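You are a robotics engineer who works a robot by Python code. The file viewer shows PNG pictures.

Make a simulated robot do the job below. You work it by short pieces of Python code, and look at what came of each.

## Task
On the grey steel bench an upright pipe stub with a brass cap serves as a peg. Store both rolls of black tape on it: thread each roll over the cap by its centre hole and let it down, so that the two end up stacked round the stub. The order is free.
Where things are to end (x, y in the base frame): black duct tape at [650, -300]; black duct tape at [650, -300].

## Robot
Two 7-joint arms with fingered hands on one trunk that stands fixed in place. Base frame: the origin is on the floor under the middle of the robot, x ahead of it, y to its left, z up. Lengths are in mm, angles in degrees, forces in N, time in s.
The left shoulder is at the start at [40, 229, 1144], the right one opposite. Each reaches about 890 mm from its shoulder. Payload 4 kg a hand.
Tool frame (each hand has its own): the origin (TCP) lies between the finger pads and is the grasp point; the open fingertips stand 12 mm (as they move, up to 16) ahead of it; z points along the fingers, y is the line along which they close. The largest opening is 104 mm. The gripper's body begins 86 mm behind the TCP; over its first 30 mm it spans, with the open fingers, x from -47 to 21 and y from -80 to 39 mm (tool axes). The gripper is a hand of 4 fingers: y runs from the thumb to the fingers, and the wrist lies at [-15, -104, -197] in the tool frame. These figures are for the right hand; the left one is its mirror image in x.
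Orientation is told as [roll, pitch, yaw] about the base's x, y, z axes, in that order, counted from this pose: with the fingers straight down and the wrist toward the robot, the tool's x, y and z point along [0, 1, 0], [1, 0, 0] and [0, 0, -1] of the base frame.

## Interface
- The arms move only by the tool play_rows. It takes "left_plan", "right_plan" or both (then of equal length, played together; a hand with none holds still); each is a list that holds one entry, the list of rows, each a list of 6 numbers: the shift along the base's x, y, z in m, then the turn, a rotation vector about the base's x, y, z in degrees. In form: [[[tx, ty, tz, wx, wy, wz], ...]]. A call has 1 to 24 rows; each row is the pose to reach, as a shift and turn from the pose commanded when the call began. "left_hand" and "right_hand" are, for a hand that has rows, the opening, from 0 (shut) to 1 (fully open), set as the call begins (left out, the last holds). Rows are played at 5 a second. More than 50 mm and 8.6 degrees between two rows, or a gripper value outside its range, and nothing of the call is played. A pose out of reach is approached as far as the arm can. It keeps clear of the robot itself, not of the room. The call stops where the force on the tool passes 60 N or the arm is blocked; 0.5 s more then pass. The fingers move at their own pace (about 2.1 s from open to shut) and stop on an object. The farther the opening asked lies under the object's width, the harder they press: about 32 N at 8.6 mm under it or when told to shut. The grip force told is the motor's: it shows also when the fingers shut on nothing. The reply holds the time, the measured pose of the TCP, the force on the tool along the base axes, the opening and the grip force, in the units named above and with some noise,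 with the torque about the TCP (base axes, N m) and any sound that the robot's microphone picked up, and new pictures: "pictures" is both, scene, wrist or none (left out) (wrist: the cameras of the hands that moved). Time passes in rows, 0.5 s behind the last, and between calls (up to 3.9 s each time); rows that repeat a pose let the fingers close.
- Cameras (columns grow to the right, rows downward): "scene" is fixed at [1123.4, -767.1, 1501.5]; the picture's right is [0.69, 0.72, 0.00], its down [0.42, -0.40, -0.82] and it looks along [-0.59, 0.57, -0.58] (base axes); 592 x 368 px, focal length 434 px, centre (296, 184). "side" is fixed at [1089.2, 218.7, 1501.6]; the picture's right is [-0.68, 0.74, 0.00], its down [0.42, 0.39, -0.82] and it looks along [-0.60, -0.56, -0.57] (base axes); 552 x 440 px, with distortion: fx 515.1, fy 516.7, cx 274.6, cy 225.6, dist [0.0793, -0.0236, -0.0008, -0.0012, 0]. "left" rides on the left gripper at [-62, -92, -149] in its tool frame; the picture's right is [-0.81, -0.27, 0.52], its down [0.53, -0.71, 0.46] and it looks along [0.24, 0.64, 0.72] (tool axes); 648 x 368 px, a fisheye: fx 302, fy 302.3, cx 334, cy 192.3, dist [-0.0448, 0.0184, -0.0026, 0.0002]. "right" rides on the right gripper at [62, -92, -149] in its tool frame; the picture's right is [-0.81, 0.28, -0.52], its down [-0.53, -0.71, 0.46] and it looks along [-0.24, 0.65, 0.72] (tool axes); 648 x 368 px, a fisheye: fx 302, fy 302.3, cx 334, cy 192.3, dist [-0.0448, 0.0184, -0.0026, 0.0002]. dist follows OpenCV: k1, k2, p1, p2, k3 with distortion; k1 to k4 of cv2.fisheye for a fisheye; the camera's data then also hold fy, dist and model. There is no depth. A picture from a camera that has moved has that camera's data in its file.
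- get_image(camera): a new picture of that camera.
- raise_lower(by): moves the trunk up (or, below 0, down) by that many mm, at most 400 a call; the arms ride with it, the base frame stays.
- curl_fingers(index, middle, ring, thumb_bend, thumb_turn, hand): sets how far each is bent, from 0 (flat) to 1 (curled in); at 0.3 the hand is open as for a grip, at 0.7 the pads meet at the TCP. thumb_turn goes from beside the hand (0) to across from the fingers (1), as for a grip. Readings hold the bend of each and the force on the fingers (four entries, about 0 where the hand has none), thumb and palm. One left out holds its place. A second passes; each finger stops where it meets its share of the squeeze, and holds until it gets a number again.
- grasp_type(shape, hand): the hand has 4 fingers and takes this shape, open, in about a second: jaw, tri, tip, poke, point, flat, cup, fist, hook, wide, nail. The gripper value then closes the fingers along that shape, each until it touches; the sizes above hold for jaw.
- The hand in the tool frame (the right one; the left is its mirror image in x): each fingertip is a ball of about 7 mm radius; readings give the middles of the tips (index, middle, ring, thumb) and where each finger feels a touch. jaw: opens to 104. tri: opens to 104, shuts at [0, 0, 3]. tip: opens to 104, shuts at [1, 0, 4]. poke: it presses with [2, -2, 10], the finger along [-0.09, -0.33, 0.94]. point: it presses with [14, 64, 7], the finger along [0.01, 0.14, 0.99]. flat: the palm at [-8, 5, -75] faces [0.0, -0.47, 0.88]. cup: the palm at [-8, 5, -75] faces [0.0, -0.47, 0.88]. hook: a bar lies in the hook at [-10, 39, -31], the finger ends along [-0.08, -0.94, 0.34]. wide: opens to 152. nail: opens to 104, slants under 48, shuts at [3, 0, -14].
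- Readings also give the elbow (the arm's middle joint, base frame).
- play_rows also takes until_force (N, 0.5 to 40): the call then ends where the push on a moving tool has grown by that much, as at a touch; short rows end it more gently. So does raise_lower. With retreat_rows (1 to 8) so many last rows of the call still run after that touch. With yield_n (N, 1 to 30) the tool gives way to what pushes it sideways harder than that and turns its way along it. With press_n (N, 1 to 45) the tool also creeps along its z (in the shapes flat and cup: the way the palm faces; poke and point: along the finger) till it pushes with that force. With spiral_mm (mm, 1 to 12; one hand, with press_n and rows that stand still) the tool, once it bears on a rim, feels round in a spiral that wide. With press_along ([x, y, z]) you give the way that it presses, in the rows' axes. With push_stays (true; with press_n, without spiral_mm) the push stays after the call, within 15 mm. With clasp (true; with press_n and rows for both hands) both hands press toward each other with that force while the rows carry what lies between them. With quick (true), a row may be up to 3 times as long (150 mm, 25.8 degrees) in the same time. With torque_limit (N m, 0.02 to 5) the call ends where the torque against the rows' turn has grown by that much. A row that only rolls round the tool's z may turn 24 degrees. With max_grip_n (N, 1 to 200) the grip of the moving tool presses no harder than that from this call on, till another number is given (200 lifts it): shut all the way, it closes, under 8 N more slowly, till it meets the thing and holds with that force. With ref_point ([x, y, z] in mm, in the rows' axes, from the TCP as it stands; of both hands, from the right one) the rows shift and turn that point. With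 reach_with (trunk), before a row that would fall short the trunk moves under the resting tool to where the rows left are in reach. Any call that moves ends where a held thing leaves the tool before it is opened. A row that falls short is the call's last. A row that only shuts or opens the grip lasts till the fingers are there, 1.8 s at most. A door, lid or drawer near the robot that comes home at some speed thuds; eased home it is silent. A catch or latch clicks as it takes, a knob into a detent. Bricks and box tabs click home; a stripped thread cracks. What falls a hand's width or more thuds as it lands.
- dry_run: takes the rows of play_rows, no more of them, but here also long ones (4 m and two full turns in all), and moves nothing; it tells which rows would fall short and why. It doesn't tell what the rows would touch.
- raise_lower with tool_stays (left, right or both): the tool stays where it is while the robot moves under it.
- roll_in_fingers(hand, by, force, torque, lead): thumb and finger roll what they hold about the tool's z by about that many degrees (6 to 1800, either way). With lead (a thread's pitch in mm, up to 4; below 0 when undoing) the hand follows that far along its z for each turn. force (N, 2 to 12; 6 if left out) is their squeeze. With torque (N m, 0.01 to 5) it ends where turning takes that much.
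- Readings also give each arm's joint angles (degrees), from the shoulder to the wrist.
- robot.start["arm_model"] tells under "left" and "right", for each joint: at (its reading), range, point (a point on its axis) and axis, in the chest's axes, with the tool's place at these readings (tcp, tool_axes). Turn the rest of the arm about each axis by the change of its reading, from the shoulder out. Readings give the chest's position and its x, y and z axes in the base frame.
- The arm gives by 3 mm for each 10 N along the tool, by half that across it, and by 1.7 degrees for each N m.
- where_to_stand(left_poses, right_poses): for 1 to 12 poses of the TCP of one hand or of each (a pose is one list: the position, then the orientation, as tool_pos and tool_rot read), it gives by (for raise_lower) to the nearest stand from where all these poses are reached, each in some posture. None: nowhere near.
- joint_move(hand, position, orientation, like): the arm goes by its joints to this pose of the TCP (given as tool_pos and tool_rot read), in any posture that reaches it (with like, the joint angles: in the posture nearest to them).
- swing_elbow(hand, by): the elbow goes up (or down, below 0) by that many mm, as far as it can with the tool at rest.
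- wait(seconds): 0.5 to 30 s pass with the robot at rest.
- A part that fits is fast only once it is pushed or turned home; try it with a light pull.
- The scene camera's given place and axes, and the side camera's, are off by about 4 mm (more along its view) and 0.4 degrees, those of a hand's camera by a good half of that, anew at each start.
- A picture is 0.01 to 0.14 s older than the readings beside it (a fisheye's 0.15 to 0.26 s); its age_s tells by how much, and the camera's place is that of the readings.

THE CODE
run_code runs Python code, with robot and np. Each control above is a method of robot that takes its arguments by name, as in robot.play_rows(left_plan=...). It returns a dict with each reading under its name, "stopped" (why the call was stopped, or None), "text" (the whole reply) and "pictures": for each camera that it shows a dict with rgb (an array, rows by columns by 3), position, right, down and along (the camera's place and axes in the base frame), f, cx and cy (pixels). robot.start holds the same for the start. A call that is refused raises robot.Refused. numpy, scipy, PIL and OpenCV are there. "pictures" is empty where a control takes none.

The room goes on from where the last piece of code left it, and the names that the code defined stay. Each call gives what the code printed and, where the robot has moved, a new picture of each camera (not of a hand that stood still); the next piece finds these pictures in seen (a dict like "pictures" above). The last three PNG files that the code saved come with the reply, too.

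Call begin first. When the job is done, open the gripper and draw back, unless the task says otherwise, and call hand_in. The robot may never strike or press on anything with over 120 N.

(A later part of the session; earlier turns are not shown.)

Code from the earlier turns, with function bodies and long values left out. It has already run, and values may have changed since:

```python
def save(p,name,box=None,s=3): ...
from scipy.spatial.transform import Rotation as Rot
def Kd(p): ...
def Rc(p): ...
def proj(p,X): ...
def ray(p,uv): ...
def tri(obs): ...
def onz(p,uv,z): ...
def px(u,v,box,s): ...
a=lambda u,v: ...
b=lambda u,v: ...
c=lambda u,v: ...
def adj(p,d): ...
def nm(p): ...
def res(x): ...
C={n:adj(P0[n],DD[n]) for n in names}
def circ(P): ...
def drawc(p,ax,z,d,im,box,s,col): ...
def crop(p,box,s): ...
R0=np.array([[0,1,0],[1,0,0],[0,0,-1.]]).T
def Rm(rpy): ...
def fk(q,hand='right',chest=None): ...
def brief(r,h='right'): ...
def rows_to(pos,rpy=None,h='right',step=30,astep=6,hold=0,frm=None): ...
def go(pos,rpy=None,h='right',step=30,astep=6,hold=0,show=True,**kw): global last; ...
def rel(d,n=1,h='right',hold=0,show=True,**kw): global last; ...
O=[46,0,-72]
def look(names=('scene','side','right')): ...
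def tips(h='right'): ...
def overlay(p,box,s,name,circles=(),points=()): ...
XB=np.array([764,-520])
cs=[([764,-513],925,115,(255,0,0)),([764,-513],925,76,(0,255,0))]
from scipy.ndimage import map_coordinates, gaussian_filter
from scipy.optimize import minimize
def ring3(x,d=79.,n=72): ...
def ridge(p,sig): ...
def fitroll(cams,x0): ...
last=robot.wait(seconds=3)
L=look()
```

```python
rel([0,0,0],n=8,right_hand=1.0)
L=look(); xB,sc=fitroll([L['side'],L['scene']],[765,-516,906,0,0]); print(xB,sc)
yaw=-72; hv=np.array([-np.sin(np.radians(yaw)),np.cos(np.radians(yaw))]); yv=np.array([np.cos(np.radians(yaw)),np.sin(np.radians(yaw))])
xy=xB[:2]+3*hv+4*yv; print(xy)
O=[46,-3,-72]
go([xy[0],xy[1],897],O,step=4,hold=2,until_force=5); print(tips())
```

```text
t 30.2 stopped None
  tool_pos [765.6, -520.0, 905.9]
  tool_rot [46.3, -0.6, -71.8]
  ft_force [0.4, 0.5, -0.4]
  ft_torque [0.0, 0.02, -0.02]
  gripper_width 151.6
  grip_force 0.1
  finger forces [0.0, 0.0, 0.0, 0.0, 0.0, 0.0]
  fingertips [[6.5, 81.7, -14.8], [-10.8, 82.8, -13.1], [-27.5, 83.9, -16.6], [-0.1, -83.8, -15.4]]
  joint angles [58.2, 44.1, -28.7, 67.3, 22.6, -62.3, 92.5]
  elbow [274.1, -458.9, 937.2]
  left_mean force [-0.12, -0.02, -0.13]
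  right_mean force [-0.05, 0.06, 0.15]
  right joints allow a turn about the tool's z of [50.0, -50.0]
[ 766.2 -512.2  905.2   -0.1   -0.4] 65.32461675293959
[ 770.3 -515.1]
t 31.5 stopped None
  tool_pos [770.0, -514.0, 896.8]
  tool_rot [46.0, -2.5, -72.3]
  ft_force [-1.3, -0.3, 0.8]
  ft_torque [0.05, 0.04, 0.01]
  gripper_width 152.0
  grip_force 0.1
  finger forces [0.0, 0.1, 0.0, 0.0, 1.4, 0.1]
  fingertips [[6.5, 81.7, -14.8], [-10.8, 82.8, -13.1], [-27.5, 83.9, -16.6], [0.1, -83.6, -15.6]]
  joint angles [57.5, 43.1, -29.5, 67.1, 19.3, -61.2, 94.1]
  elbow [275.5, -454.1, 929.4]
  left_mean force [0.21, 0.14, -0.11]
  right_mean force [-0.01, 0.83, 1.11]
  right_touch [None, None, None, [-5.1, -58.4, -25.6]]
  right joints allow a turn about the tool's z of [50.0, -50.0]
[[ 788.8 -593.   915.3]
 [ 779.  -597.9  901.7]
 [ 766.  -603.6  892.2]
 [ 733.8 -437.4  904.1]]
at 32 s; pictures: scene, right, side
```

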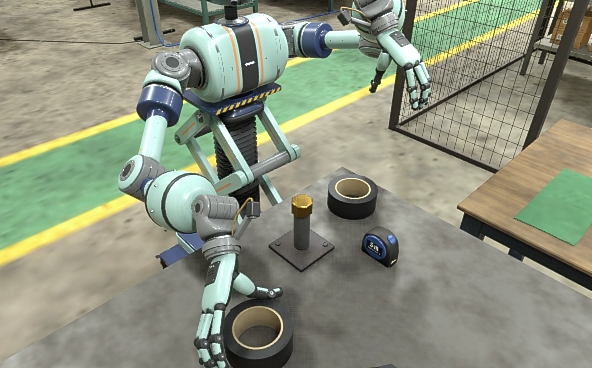

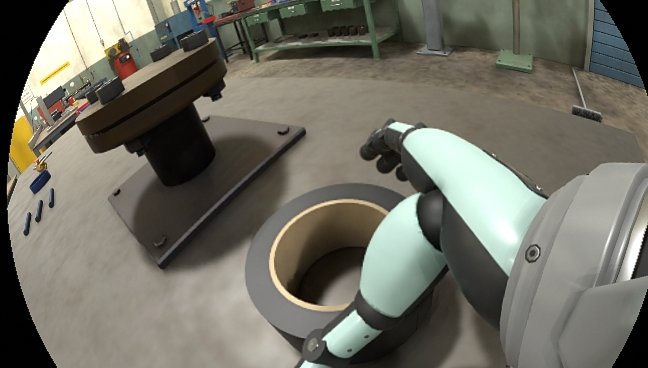

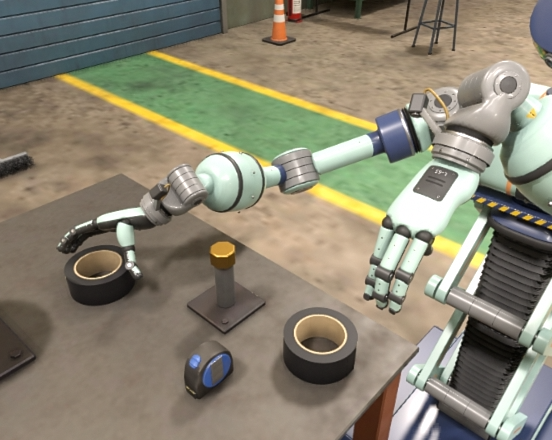

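```python
L=look(); xB,sc=fitroll([L['side'],L['scene']],[765,-514,906,0,0]); print(xB,sc)
xy=xB[:2]-1*hv+2*yv; print(xy)
O=[46,0,-72]
go([xy[0],xy[1],896],O,step=3,astep=1.5,hold=2,show=False)
rel([0,0,0],n=5,right_hand=0.79); print(last['right_bend'])
last=robot.curl_fingers(index=0.1,middle=0.55,ring=0.55,thumb_bend=0.55,hand='right'); brief(last); print(last['right_bend'])
L=look(); xB,sc=fitroll([L['side'],L['scene']],[765,-514,906,0,0]); print(xB,sc)
overlay(L['side'],(20,160,220,340),5,'a.png',[],tips())
overlay(L['scene'],(150,200,350,368),5,'b.png',[],tips())
```

```text
[ 766.2 -512.1  905.2   -0.2   -0.6] 61.628360949085135
[ 765.9 -514.3]
t 35.4 stopped None
  tool_pos [765.2, -514.9, 896.4]
  tool_rot [45.8, -0.6, -71.8]
  ft_force [0.0, 0.1, 0.2]
  ft_torque [-0.01, 0.04, -0.03]
  gripper_width 116.9
  grip_force 1.7
  finger forces [1.0, 0.0, 0.0, 0.0, 0.6, 0.0]
  fingertips [[5.9, 65.5, -0.8], [-10.7, 63.9, 0.0], [-27.8, 60.6, -1.4], [1.0, -62.8, -0.8]]
  joint angles [57.3, 43.6, -28.7, 67.4, 21.8, -62.2, 93.1]
  elbow [274.4, -457.9, 931.5]
  left_mean force [0.04, 0.07, -0.03]
  right_mean force [-0.24, 0.12, 0.35]
  right_touch [[5.1, 57.7, -12.3], None, None, [0.5, -55.2, -0.2]]
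  right joints allow a turn about the tool's z of [50.0, -50.0]
[0.27, 0.27, 0.29, 0.38, 0.97]
t 36.7 stopped None
  tool_pos [765.6, -514.3, 898.3]
  tool_rot [45.9, -0.8, -71.7]
  ft_force [-0.2, 0.9, 3.3]
  ft_torque [-0.28, 0.01, -0.01]
  gripper_width 126.6
  grip_force 14.3
  finger forces [0.0, 7.1, 6.4, 0.0, 15.5, 0.0]
  fingertips [[9.2, 82.6, -13.4], [-12.9, 64.3, 0.2], [-30.9, 58.3, 0.2], [5.2, -57.6, 1.7]]
  joint angles [57.2, 43.7, -28.7, 67.7, 21.6, -62.0, 93.2]
  elbow [272.2, -453.2, 930.7]
  left_mean force [-0.26, 0.14, 0.01]
  right_mean force [-0.31, 0.88, 1.82]
  right_touch [None, [-12.1, 59.7, 3.1], [-29.4, 53.6, 1.0], [2.1, -50.3, -17.1]]
[0.14, 0.27, 0.31, 0.07, 0.95]
[ 771.4 -517.8  906.4   -0.3   -1.7] 63.01327444087961
at 37 s; pictures: scene, right, side, a.png, b.png
```

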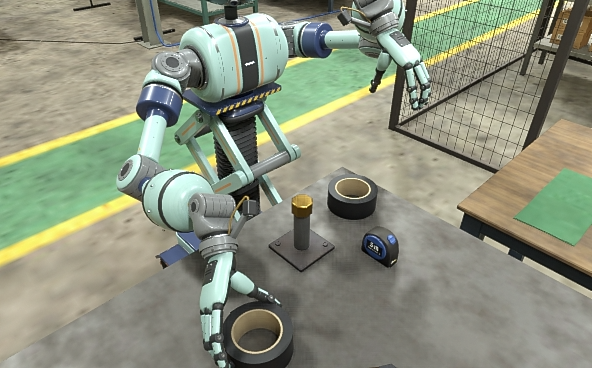

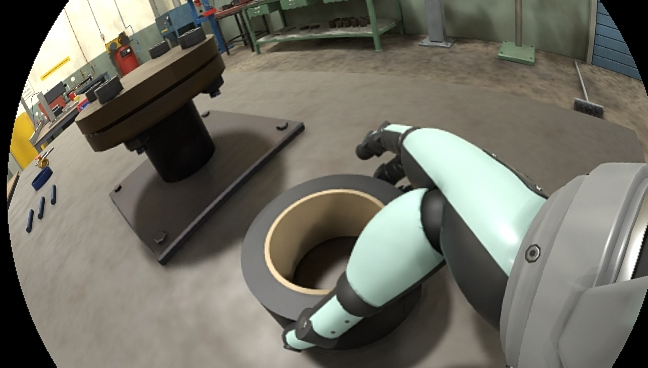

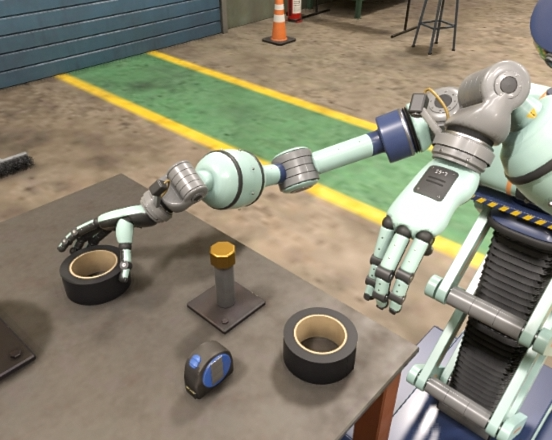

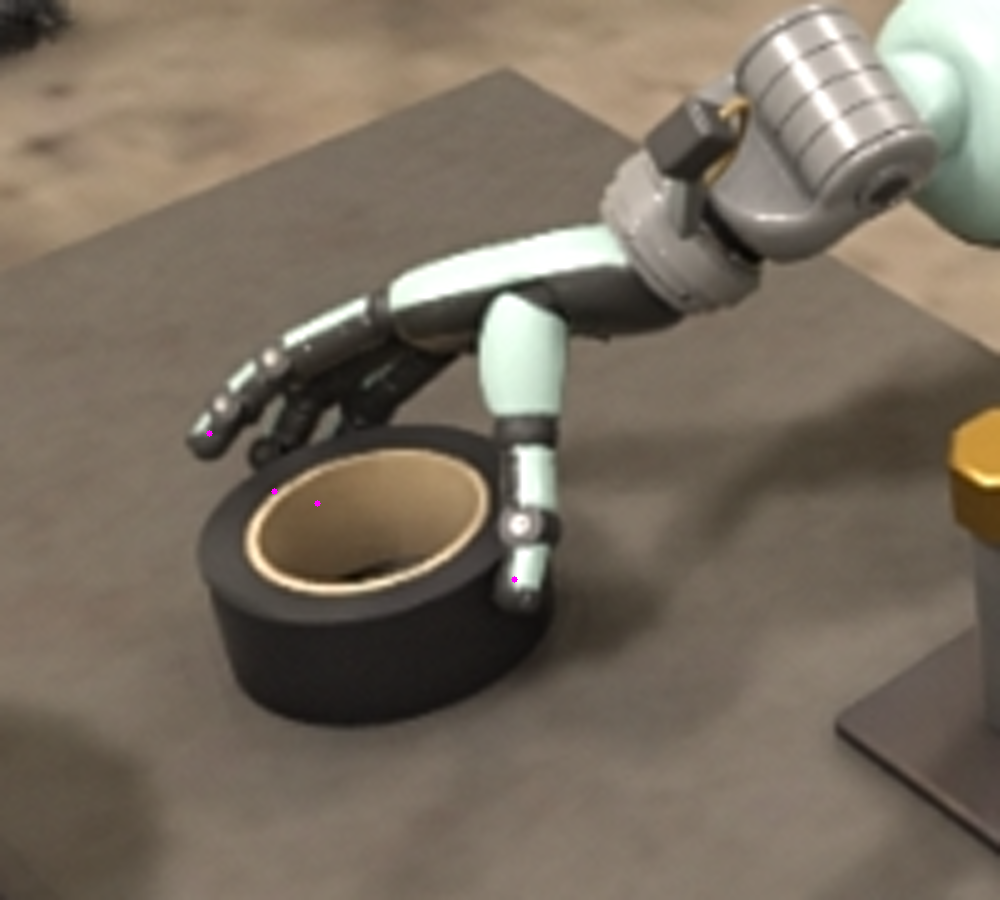

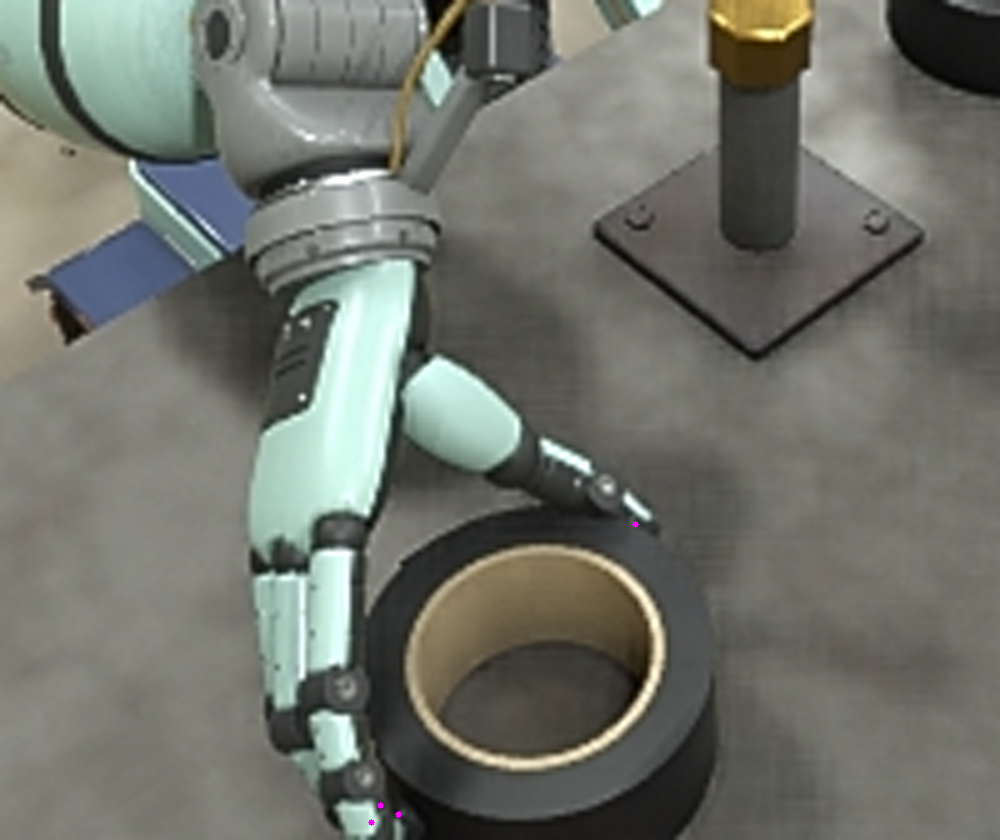

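```python
x=xB
for k in range(3):
    rel([0,0,5],n=2,hold=2,show=False)
    L=look(('side','scene')); x,sc=fitroll([L['side'],L['scene']],x+[0,0,3,0,0])
    print(last['right_tool_pos'],x,last['right_mean force'],last['right_ft_torque'],last['right_finger forces'],last.get('right_touch'),last['right_fingertips'])
rel([0,0,-14],n=6,until_force=4)
```

```text
[765.9, -513.3, 898.7] [ 772.4 -519.2  907.5    0.8   -2.5] [-0.12, 0.1, -1.27] [-0.03, -0.02, -0.06] [0.1, 7.4, 6.7, 0.0, 15.0, 0.0] [None, [-13.0, 60.2, 3.1], [-29.8, 53.7, 0.9], [1.6, -48.3, -17.1]] [[9.2, 82.6, -13.4], [-14.7, 63.5, 0.8], [-32.2, 57.6, 0.4], [3.8, -58.1, 1.3]]
[765.0, -515.6, 904.2] [ 776.2 -517.8  908.9    2.4   -3.3] [-0.09, -0.15, -1.48] [-0.02, -0.03, 0.03] [0.1, 6.5, 5.7, 0.0, 12.5, 0.1] [None, [-13.2, 58.1, 2.9], [-29.7, 52.1, 1.7], [3.9, -50.2, -5.2]] [[9.2, 82.6, -13.4], [-13.9, 63.2, 1.7], [-32.2, 55.9, 1.0], [4.3, -56.9, 2.1]]
[766.3, -514.1, 908.9] [ 776.9 -518.5  912.9    3.4   -3.5] [-0.16, -0.09, -2.28] [0.02, 0.0, 0.01] [0.1, 6.6, 5.8, 0.0, 12.7, 0.1] [None, [-12.4, 57.6, 3.1], [-29.9, 51.5, 1.3], [4.2, -50.4, -3.6]] [[9.2, 82.6, -13.4], [-14.0, 61.7, 1.9], [-32.2, 55.9, 1.0], [4.3, -56.9, 2.1]]
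t 41.5 stopped stopped in row 6 (right hand): the force on the tool changed by as much as was asked; the commanded pose now lies on the row's line, as far along as the tool got
  tool_pos [765.4, -515.1, 902.8]
  tool_rot [45.8, -1.2, -71.7]
  ft_force [0.3, -0.6, 0.6]
  ft_torque [-0.2, -0.05, 0.02]
  gripper_width 125.6
  grip_force 12.0
  finger forces [0.1, 6.7, 5.4, 0.1, 12.5, 0.0]
  fingertips [[9.2, 82.6, -13.4], [-14.0, 61.7, 1.9], [-30.4, 56.0, 1.2], [4.3, -56.9, 2.1]]
  joint angles [57.9, 43.4, -28.3, 67.4, 21.4, -62.6, 92.4]
  elbow [274.2, -454.7, 931.0]
  right_touch [None, [-11.9, 58.0, 2.8], [-29.5, 52.1, 1.4], [3.4, -49.8, -6.6]]
  right joints allow a turn about the tool's z of [50.0, -50.0]
  stopped in row 6 (right hand) the force on the tool changed by as much as was asked; the commanded pose now lies on the row's line, as far along as the tool got
at 41 s; pictures: scene, right, side
```

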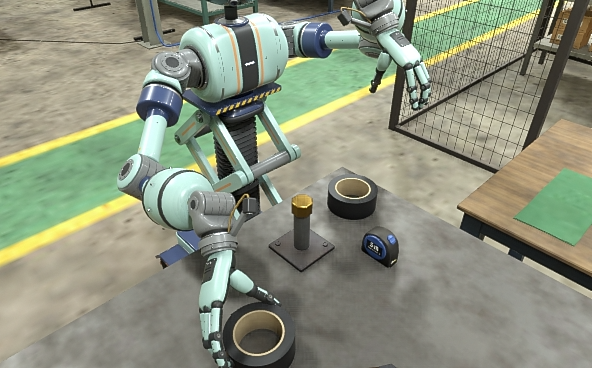

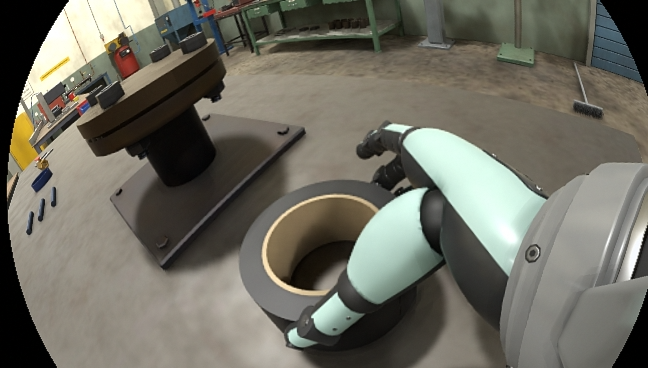

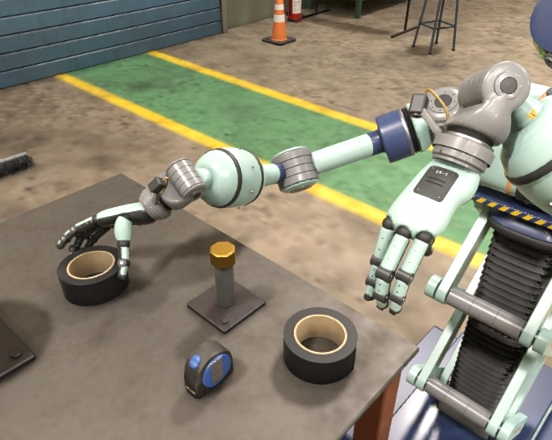

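```python
rel([0,0,7],n=3,show=False)
rel([-48,12,0],n=12,hold=1)
rel([0,0,-10],n=6,until_force=4,show=False)
rel([0,0,0],n=8,right_hand=1.0)
L=look(); xB,sc=fitroll([L['side'],L['scene']],[728,-506,906,0,0]); print(xB,sc)
```

```text
t 45.8 stopped None
  tool_pos [717.0, -503.5, 911.1]
  tool_rot [45.8, -0.4, -71.8]
  ft_force [0.2, 0.2, -2.4]
  ft_torque [-0.02, 0.01, 0.02]
  gripper_width 125.5
  grip_force 12.1
  finger forces [0.0, 6.6, 5.6, 0.0, 12.4, 0.0]
  fingertips [[9.2, 82.6, -13.4], [-14.0, 61.7, 1.9], [-32.3, 56.3, 0.7], [4.3, -56.9, 2.1]]
  joint angles [49.7, 49.5, -24.4, 83.3, 23.5, -69.8, 97.2]
  elbow [237.0, -481.6, 918.4]
  right_touch [None, [-13.1, 58.0, 3.0], [-29.8, 51.9, 1.6], [4.3, -50.1, -4.7]]
  right joints allow a turn about the tool's z of [80.0, -60.0]
t 50.7 stopped None
  tool_pos [717.1, -501.3, 902.5]
  tool_rot [45.9, -0.3, -71.7]
  ft_force [-0.8, -0.2, 0.6]
  ft_torque [0.01, 0.02, -0.02]
  gripper_width 152.0
  grip_force 0.1
  finger forces [0.0, 0.1, 0.0, 0.1, 0.0, 0.0]
  fingertips [[6.1, 82.5, -14.1], [-11.3, 83.0, -13.8], [-28.0, 84.0, -17.3], [0.0, -82.4, -14.3]]
  joint angles [48.9, 49.3, -24.3, 83.2, 23.0, -69.1, 97.5]
  elbow [234.0, -482.9, 915.2]
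  left_mean force [-0.02, -0.02, -0.05]
  right_mean force [-0.23, -0.05, 0.09]
  right joints allow a turn about the tool's z of [80.0, -60.0]
[ 728.4 -504.   905.3    0.1   -0.1] 65.66425109375743
at 51 s; pictures: scene, right, side
```

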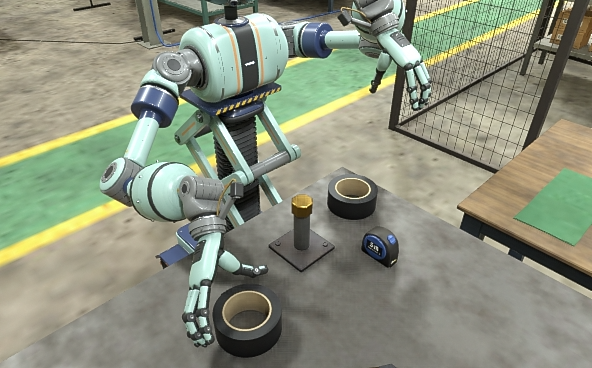

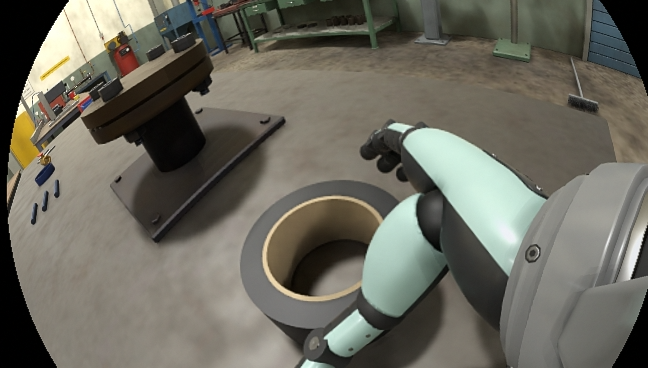

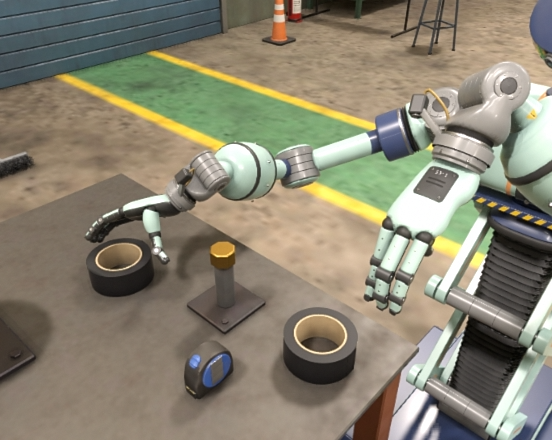

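```python
xy=xB[:2]-1*hv-2*yv; print(xy)
O=[41,-1,-72]
go([xy[0],xy[1],906],O,step=4,astep=1.5,hold=2,show=False,right_hand=0.86)
go([xy[0],xy[1],892],O,step=3,hold=3,until_force=4); print(last['right_bend'])
rel([0,0,0],n=5,right_hand=0.79); print(last['right_bend'])
L=look(); xB,sc=fitroll([L['side'],L['scene']],xB); print(xB,sc)
overlay(L['side'],(40,160,240,340),5,'a.png',[],tips())
overlay(L['scene'],(150,200,350,368),5,'b.png',[],tips())
```

```text
[ 726.8 -502.4]
t 54.2 stopped None
  tool_pos [725.8, -502.2, 889.8]
  tool_rot [41.1, -1.0, -71.9]
  ft_force [0.5, -0.1, 0.5]
  ft_torque [-0.01, 0.02, 0.0]
  gripper_width 129.9
  grip_force 0.0
  finger forces [0.0, 0.1, 0.1, 0.1, 0.0, 0.0]
  fingertips [[6.7, 72.4, -4.6], [-9.9, 72.5, -4.4], [-28.2, 72.9, -7.8], [-0.3, -73.3, -6.1]]
  joint angles [52.5, 46.8, -26.8, 78.5, 21.7, -71.5, 93.9]
  elbow [253.6, -470.4, 921.2]
  left_mean force [0.34, -0.1, 0.14]
  right_mean force [0.12, -0.14, 0.1]
  right joints allow a turn about the tool's z of [70.0, -60.0]
[0.23, 0.23, 0.21, 0.0, 1.0]
t 56.5 stopped None
  tool_pos [726.9, -503.7, 890.9]
  tool_rot [41.0, -1.2, -71.9]
  ft_force [-0.2, -1.2, 2.7]
  ft_torque [-0.09, -0.01, -0.01]
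  gripper_width 117.4
  grip_force 1.8
  finger forces [2.1, 0.0, 0.0, 0.0, 0.4, 0.0]
  fingertips [[5.8, 66.3, -2.0], [-10.8, 64.3, 1.8], [-27.0, 60.6, 0.8], [0.2, -64.1, -1.9]]
  joint angles [52.6, 46.9, -26.9, 78.5, 21.6, -71.5, 93.9]
  elbow [253.6, -470.4, 921.2]
  left_mean force [-0.03, 0.06, -0.02]
  right_mean force [-0.61, -0.18, 0.69]
  right_touch [[5.4, 58.0, -15.5], None, None, [-0.6, -52.8, -24.1]]
  right joints allow a turn about the tool's z of [70.0, -60.0]
[0.27, 0.27, 0.29, 0.15, 0.97]
[ 729.6 -504.7  905.2   -0.6   -0.3] 59.98097627873432
at 57 s; pictures: scene, right, side, a.png, b.png
```

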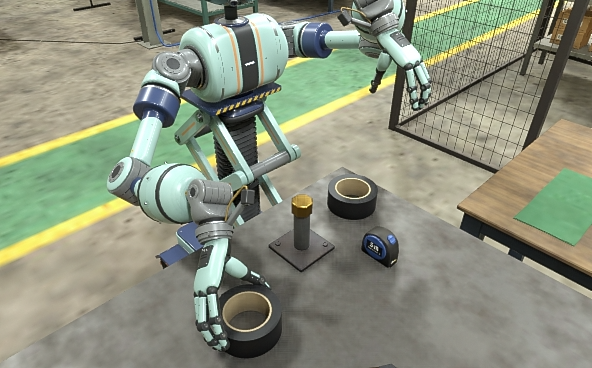

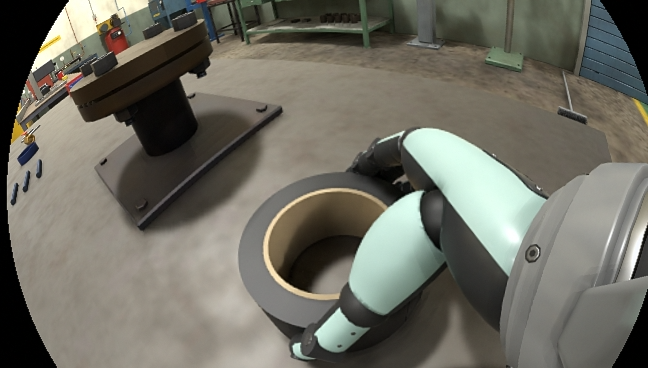

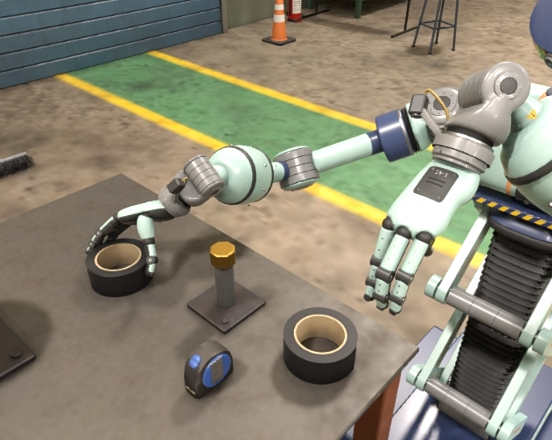

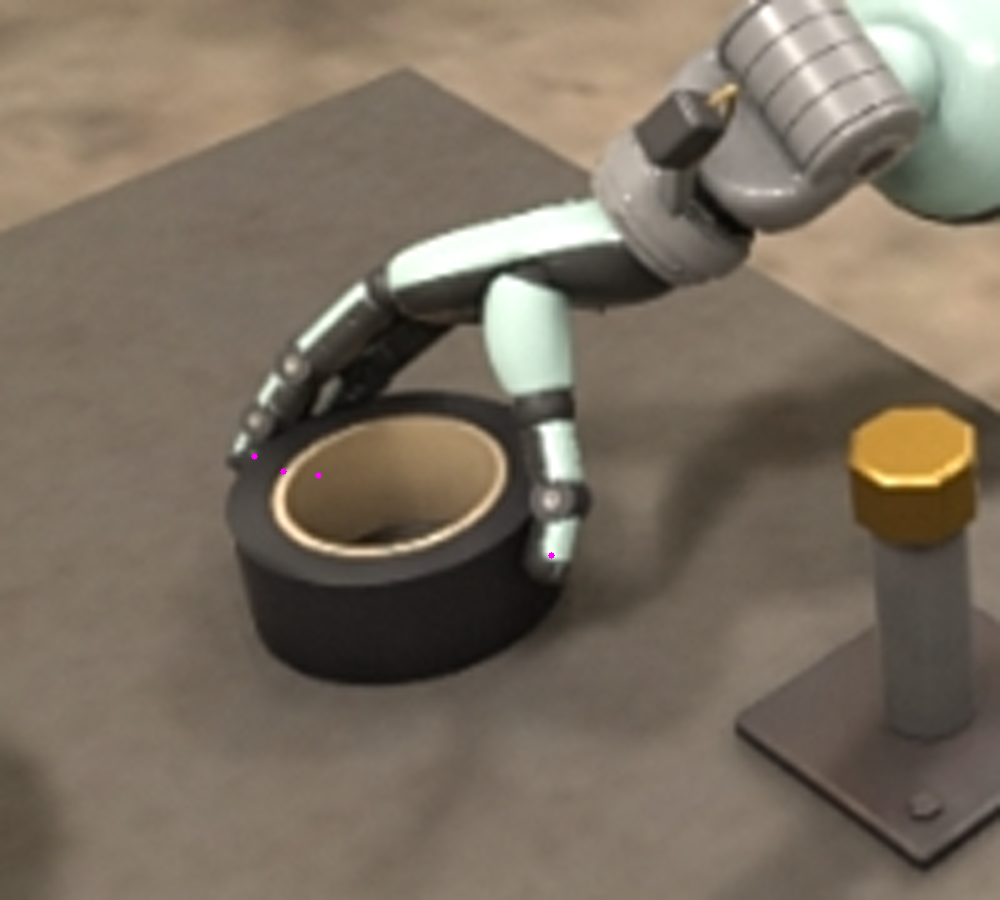

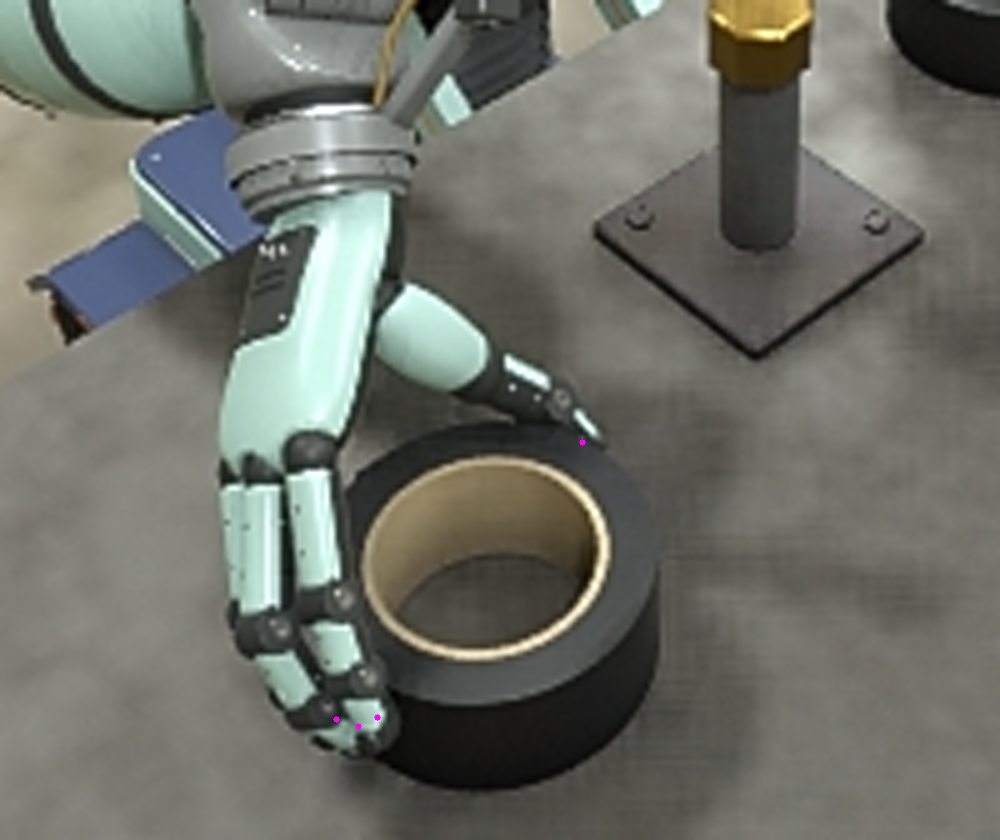

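```python
rel([0,0,8],n=3,hold=3,show=False); print(last['right_bend'],last.get('right_touch'),last['right_fingertips'])
rel([0,0,0],n=5,right_hand=0.76,max_grip_n=3,show=False); print(last['right_bend'],last.get('right_touch'),last['right_fingertips'],last['right_finger forces'])
last=robot.curl_fingers(index=0.1,hand='right'); brief(last); print(last['right_bend'])
L=look(); xB,sc=fitroll([L['side'],L['scene']],xB); print(xB,sc)
overlay(L['side'],(40,160,240,340),5,'a.png',[],tips())
overlay(L['scene'],(150,200,350,368),5,'b.png',[],tips())
```

```text
[0.27, 0.26, 0.25, 0.06, 0.97] None [[5.8, 66.3, -2.0], [-11.1, 66.9, -1.3], [-28.3, 68.2, -3.7], [0.0, -68.4, -3.3]]
[0.28, 0.27, 0.26, 0.14, 0.97] [[4.8, 57.7, -9.9], None, None, None] [[6.2, 64.2, -0.9], [-10.6, 64.9, 0.2], [-27.2, 65.4, -2.9], [0.3, -65.6, -2.3]] [0.8, 0.1, 0.0, 0.0, 0.1, 0.1]
t 60.9 stopped None
  tool_pos [725.7, -502.6, 895.6]
  tool_rot [41.0, -0.9, -72.3]
  ft_force [0.2, -0.6, 0.7]
  ft_torque [-0.01, -0.02, -0.06]
  gripper_width 123.3
  grip_force 0.0
  finger forces [0.1, 0.1, 0.1, 0.0, 0.1, 0.0]
  fingertips [[7.6, 73.1, -3.9], [-10.6, 64.9, 0.2], [-27.2, 65.4, -2.9], [0.3, -64.8, -2.6]]
  joint angles [53.0, 46.7, -26.7, 78.7, 21.6, -72.3, 93.9]
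  elbow [253.9, -468.0, 922.2]
  left_mean force [0.05, -0.06, -0.05]
  right_mean force [-0.05, -0.02, 0.15]
[0.21, 0.27, 0.26, 0.11, 0.98]
[ 729.3 -503.1  905.2   -0.2   -0.6] 60.39260487162814
at 61 s; pictures: scene, right, side, a.png, b.png
```

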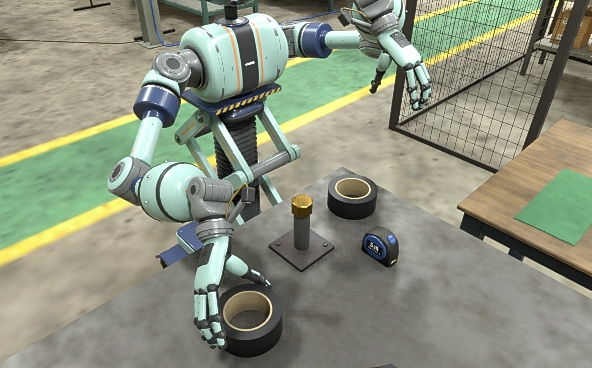

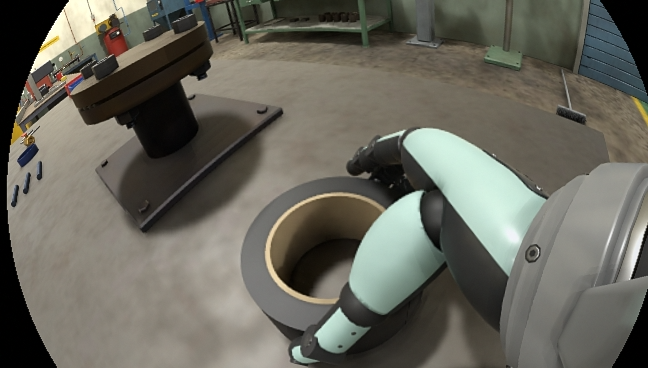

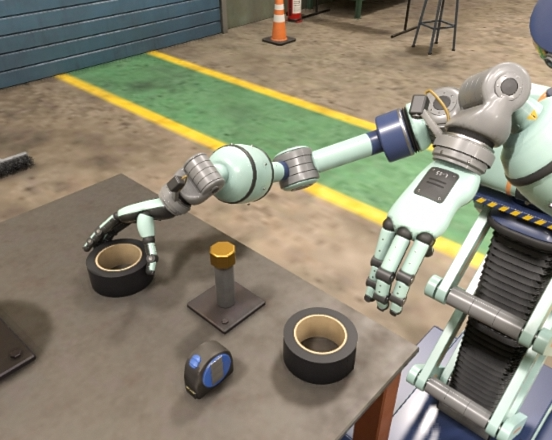

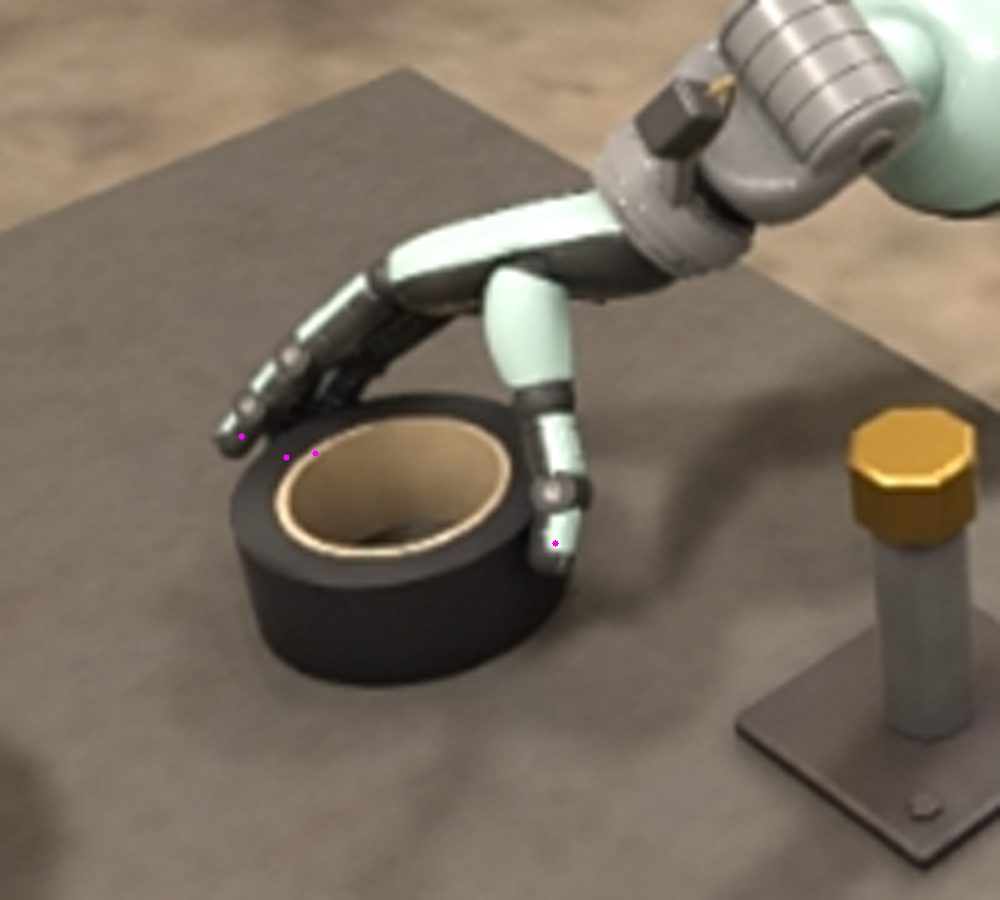

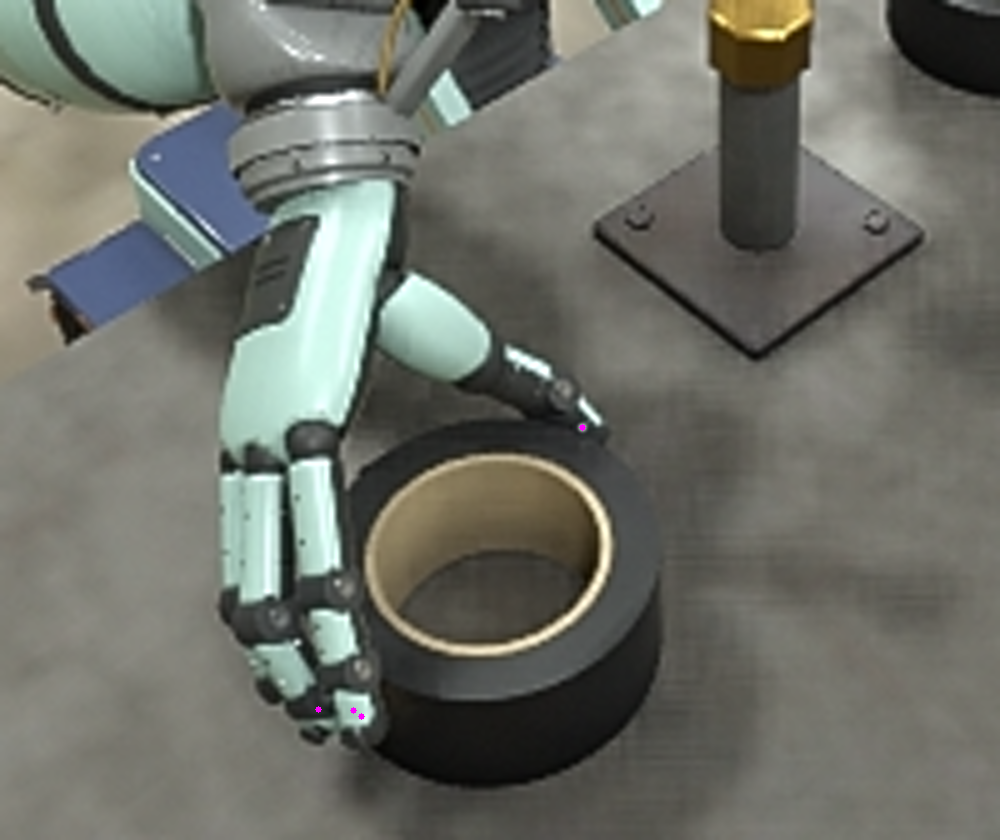

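```python
go([728,-502.5,894.5],O,step=3,hold=2,max_grip_n=22,show=False); print(last['right_tool_pos'],last.get('right_touch'))
last=robot.curl_fingers(index=0.1,hand='right'); print(last['right_bend'],last['right_fingertips'])
last=robot.curl_fingers(middle=0.6,ring=0.6,hand='right'); brief(last); print(last['right_bend'])
L=look(); xB,sc=fitroll([L['side'],L['scene']],xB); print(xB,sc)
overlay(L['side'],(40,160,240,340),5,'a.png',[],tips())
overlay(L['scene'],(150,200,350,368),5,'b.png',[],tips())
```

```text
[730.8, -502.5, 894.7] None
[0.11, 0.27, 0.26, 0.05, 0.99] [[9.6, 85.1, -12.9], [-10.6, 64.9, 0.2], [-27.2, 65.4, -2.9], [0.3, -64.8, -2.6]]
t 63.7 stopped None
  tool_pos [729.0, -501.8, 897.2]
  tool_rot [41.0, -1.5, -72.0]
  ft_force [1.3, -1.2, 2.1]
  ft_torque [-0.27, -0.04, 0.08]
  gripper_width 140.5
  grip_force 13.4
  finger forces [0.1, 7.5, 6.2, 0.0, 12.4, 0.0]
  fingertips [[9.6, 85.1, -12.9], [-13.7, 53.2, 1.9], [-33.1, 47.0, 1.0], [1.9, -70.1, -4.3]]
  joint angles [53.4, 46.4, -26.9, 78.0, 21.1, -71.8, 93.6]
  elbow [255.1, -468.5, 922.5]
  left_mean force [0.17, 0.06, 0.06]
  right_mean force [0.54, -0.72, 1.42]
  right_touch [None, [-14.2, 48.5, 2.7], [-31.7, 42.4, 3.4], [2.4, -62.2, -17.8]]
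[0.11, 0.35, 0.39, 0.01, 0.96]
[ 727.1 -497.6  906.6   -0.3   -1.6] 60.23014263852944
at 64 s; pictures: scene, right, side, a.png, b.png
```

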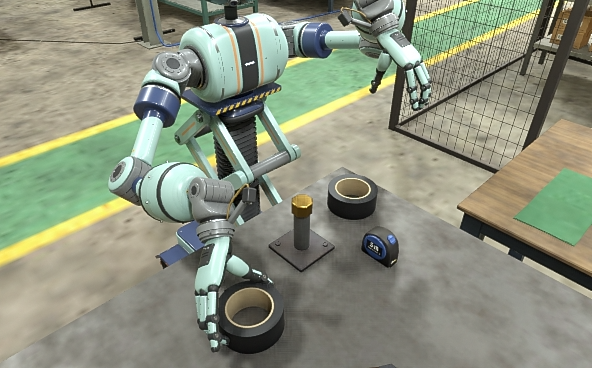

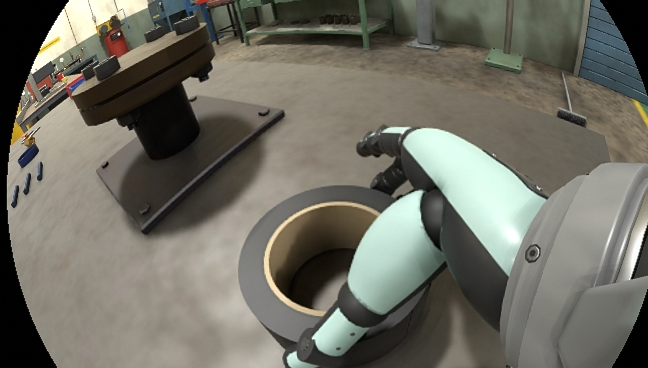

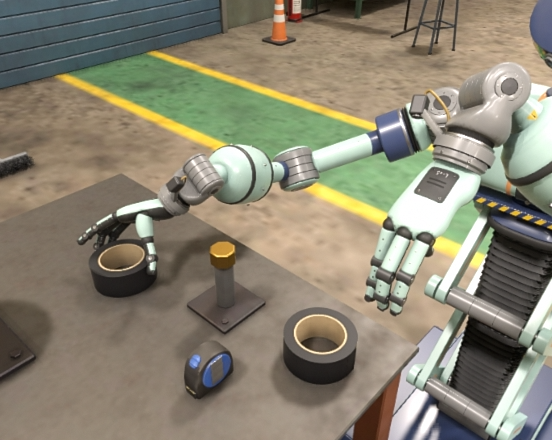

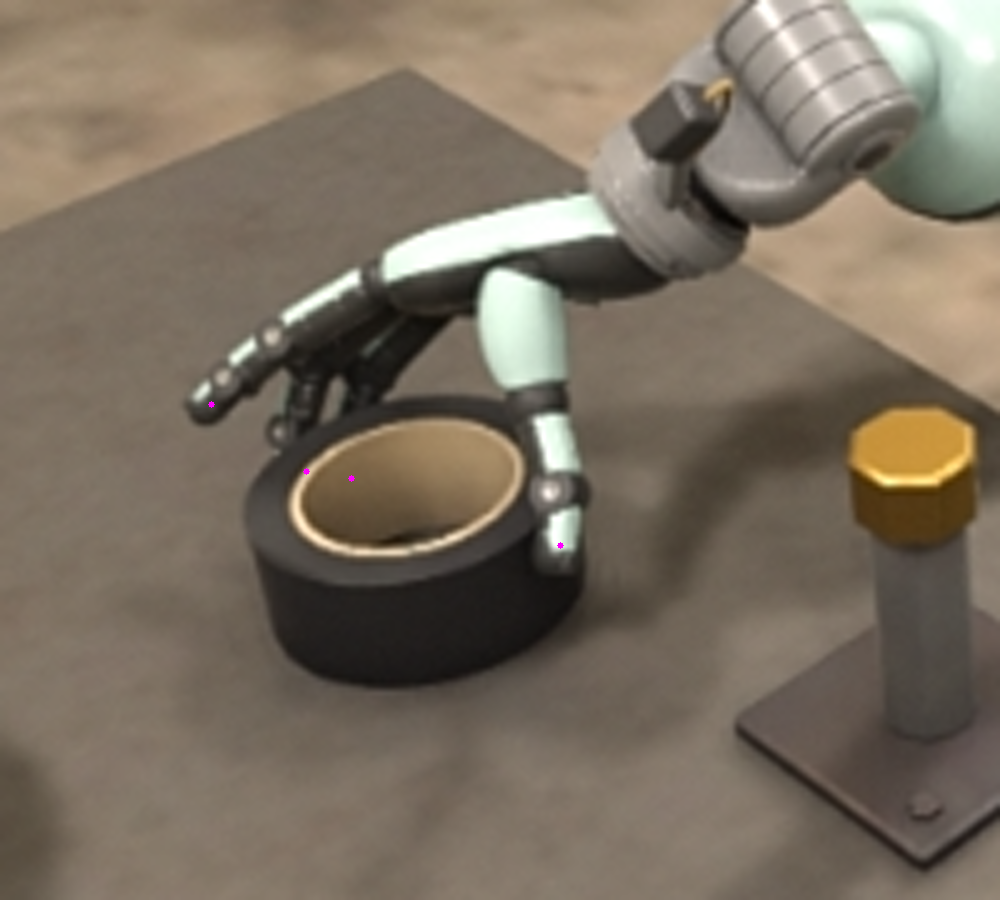

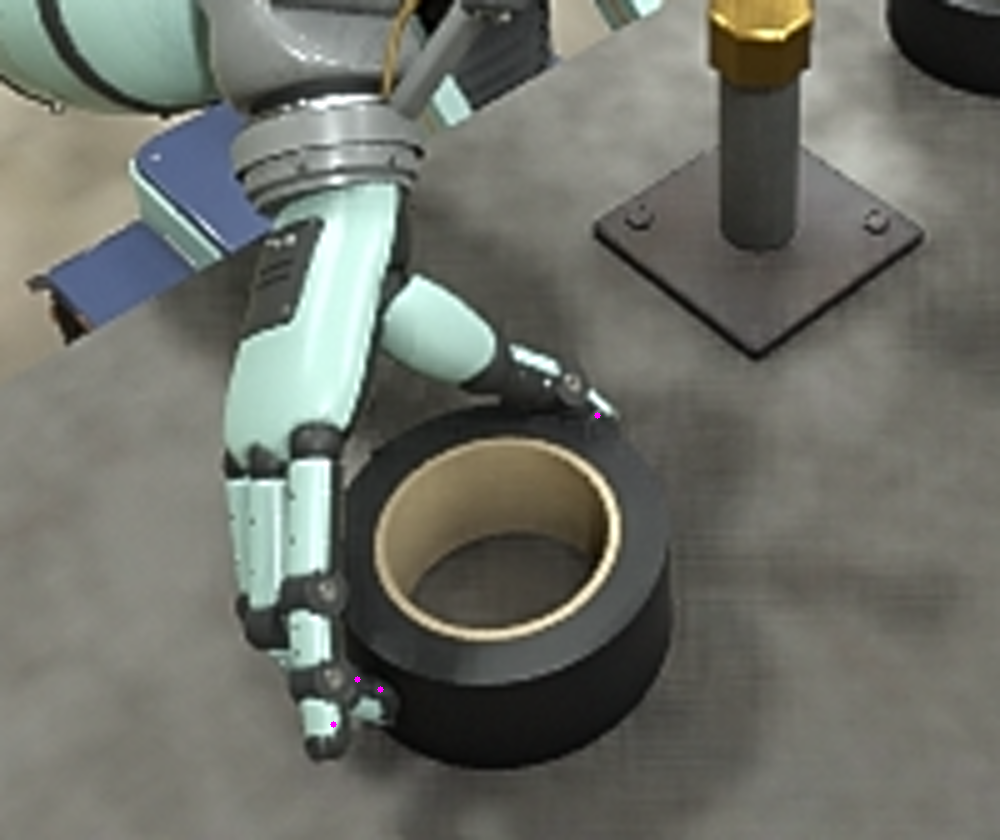

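```python
def status(x):
    L=look(('side','scene')); x,sc=fitroll([L['side'],L['scene']],x)
    print('tcp',last['right_tool_pos'],'roll',x,round(sc),'rel',x[:3]-last['right_tool_pos'],'F',last.get('right_mean force'),last['right_ft_torque'],'\n   ',last['right_finger forces'],last.get('right_touch'))
    return x
x=xB
for k in range(3):
    rel([0,0,6],n=2,hold=2,show=False)
    x=status(x+[0,0,4,0,0])
last=robot.wait(seconds=4); x=status(x)
```

```text
tcp [728.2, -502.1, 901.1] roll [ 726.7 -497.1  909.3    0.2   -2.7] 59 rel [-1.5  5.   8.2] F [-0.11, -0.13, -2.54] [-0.01, 0.01, 0.0] 
    [0.0, 7.4, 6.0, 0.0, 14.0, 0.0] [None, [-15.0, 47.5, 1.8], [-32.1, 43.0, 2.8], [2.5, -61.9, -18.4]]
tcp [729.2, -502.2, 907.4] roll [ 726.8 -497.1  915.9    0.3   -2.9] 59 rel [-2.4  5.1  8.5] F [-0.31, 0.38, -2.34] [-0.03, 0.0, -0.01] 
    [0.0, 7.4, 6.1, 0.0, 14.0, 0.1] [None, [-14.8, 47.4, 2.7], [-31.4, 42.8, 2.7], [1.9, -61.7, -18.0]]
tcp [728.7, -503.3, 913.7] roll [ 726.5 -497.7  922.2   -0.1   -3.1] 59 rel [-2.2  5.6  8.5] F [-0.27, 0.31, -2.4] [-0.01, 0.01, 0.0] 
    [0.0, 7.4, 6.0, 0.0, 14.0, 0.1] [None, [-15.4, 47.6, 2.4], [-32.3, 42.9, 2.8], [1.7, -62.2, -17.9]]
tcp [728.8, -503.3, 913.6] roll [ 726.5 -497.7  922.     0.    -3.2] 59 rel [-2.3  5.6  8.4] F [0.0, 0.02, -2.41] [-0.03, -0.01, -0.01] 
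    [0.0, 7.4, 6.0, 0.1, 13.9, 0.0] [None, [-14.6, 48.1, 2.5], [-31.6, 43.0, 3.3], [1.6, -62.2, -17.4]]
at 71 s; pictures: scene, right, side
```

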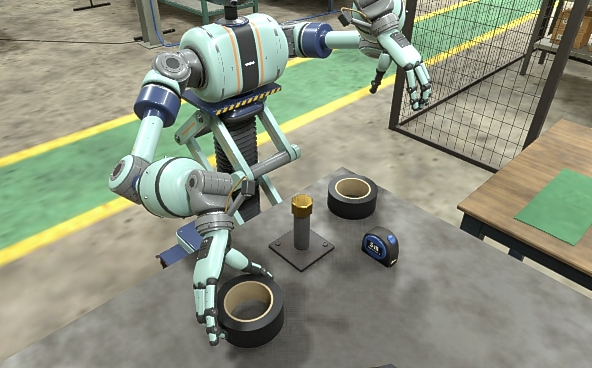

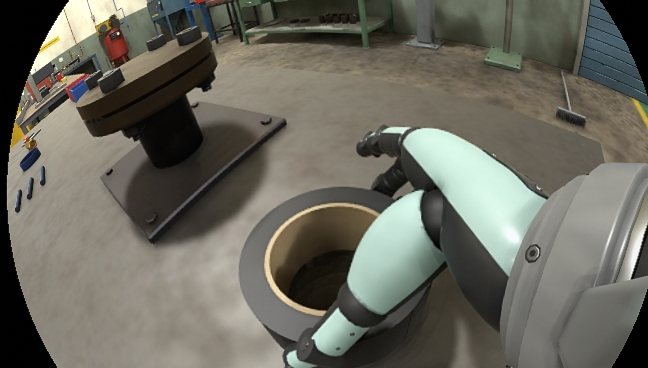

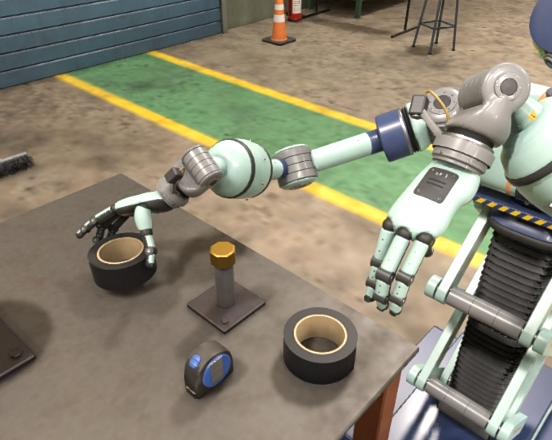

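```python
def rpy_of(R): return Rot.from_matrix(R@R0.T).as_euler('xyz',degrees=True)
Rn=Rot.from_rotvec(np.radians([-3.2,0,0])).as_matrix()@Rm(last['right_tool_rot']); O=list(rpy_of(Rn)); print(O)
for P in ([729,-503,1050],[652,-305,1050],[652,-305,905]):
    print(robot.dry_run(right_plan=[rows_to(P,O)])['text'])
go([729,-503,970],O,step=6,hold=2,show=False); x=status(x+[0,0,56,0,3])
go([729,-503,1050],O,step=8,hold=2); x=status(x+[0,0,80,0,0])
```

```text
[np.float64(40.019792235397425), np.float64(-4.04651969897543), np.float64(-72.15683008794028)]
every row is in reach
right fingertips at the last pose, as now bent (base frame): [[754.0, -582.0, 1071.0], [736.0, -556.0, 1042.0], [722.0, -556.0, 1030.0], [707.0, -435.0, 1049.0]]
every row is in reach
right fingertips at the last pose, as now bent (base frame): [[677.0, -384.0, 1071.0], [659.0, -358.0, 1042.0], [645.0, -358.0, 1030.0], [630.0, -237.0, 1049.0]]
every row is in reach
right fingertips at the last pose, as now bent (base frame): [[677.0, -384.0, 926.0], [659.0, -358.0, 897.0], [645.0, -358.0, 885.0], [630.0, -237.0, 904.0]]
tcp [730.2, -502.4, 970.2] roll [ 726.8 -496.5  978.    -0.1   -0. ] 59 rel [-3.4  5.9  7.8] F [0.0, -0.08, -2.91] [-0.02, -0.03, -0.02] 
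    [0.0, 7.3, 6.0, 0.0, 14.1, 0.0] [None, [-15.3, 48.7, 2.6], [-31.9, 42.9, 2.5], [1.4, -61.3, -18.0]]
t 75.5 stopped None
  tool_pos [727.4, -503.3, 1049.4]
  tool_rot [40.1, -4.5, -72.5]
  ft_force [0.5, 0.4, -2.4]
  ft_torque [-0.01, 0.0, 0.03]
  gripper_width 140.2
  grip_force 14.1
  finger forces [0.1, 7.4, 5.9, 0.0, 14.2, 0.1]
  fingertips [[9.6, 85.1, -12.9], [-14.9, 52.6, 1.5], [-33.1, 47.0, 1.0], [1.9, -70.0, -3.6]]
  joint angles [73.2, 43.9, -29.0, 74.1, 21.7, -85.1, 83.7]
  elbow [293.6, -456.3, 998.1]
  left_mean force [0.49, 0.63, -0.09]
  right_mean force [-0.09, -0.27, -1.58]
  right_touch [None, [-14.8, 48.0, 1.8], [-33.0, 42.5, 3.5], [1.9, -61.8, -17.9]]
  right joints allow a turn about the tool's z of [50.0, -120.0]
tcp [727.4, -503.3, 1049.4] roll [ 725.6 -497.  1058.8   -0.2    0.4] 58 rel [-1.8  6.3  9.4] F [-0.09, -0.27, -1.58] [-0.01, 0.0, 0.03] 
    [0.1, 7.4, 5.9, 0.0, 14.2, 0.1] [None, [-14.8, 48.0, 1.8], [-33.0, 42.5, 3.5], [1.9, -61.8, -17.9]]
at 76 s; pictures: scene, right, side
```

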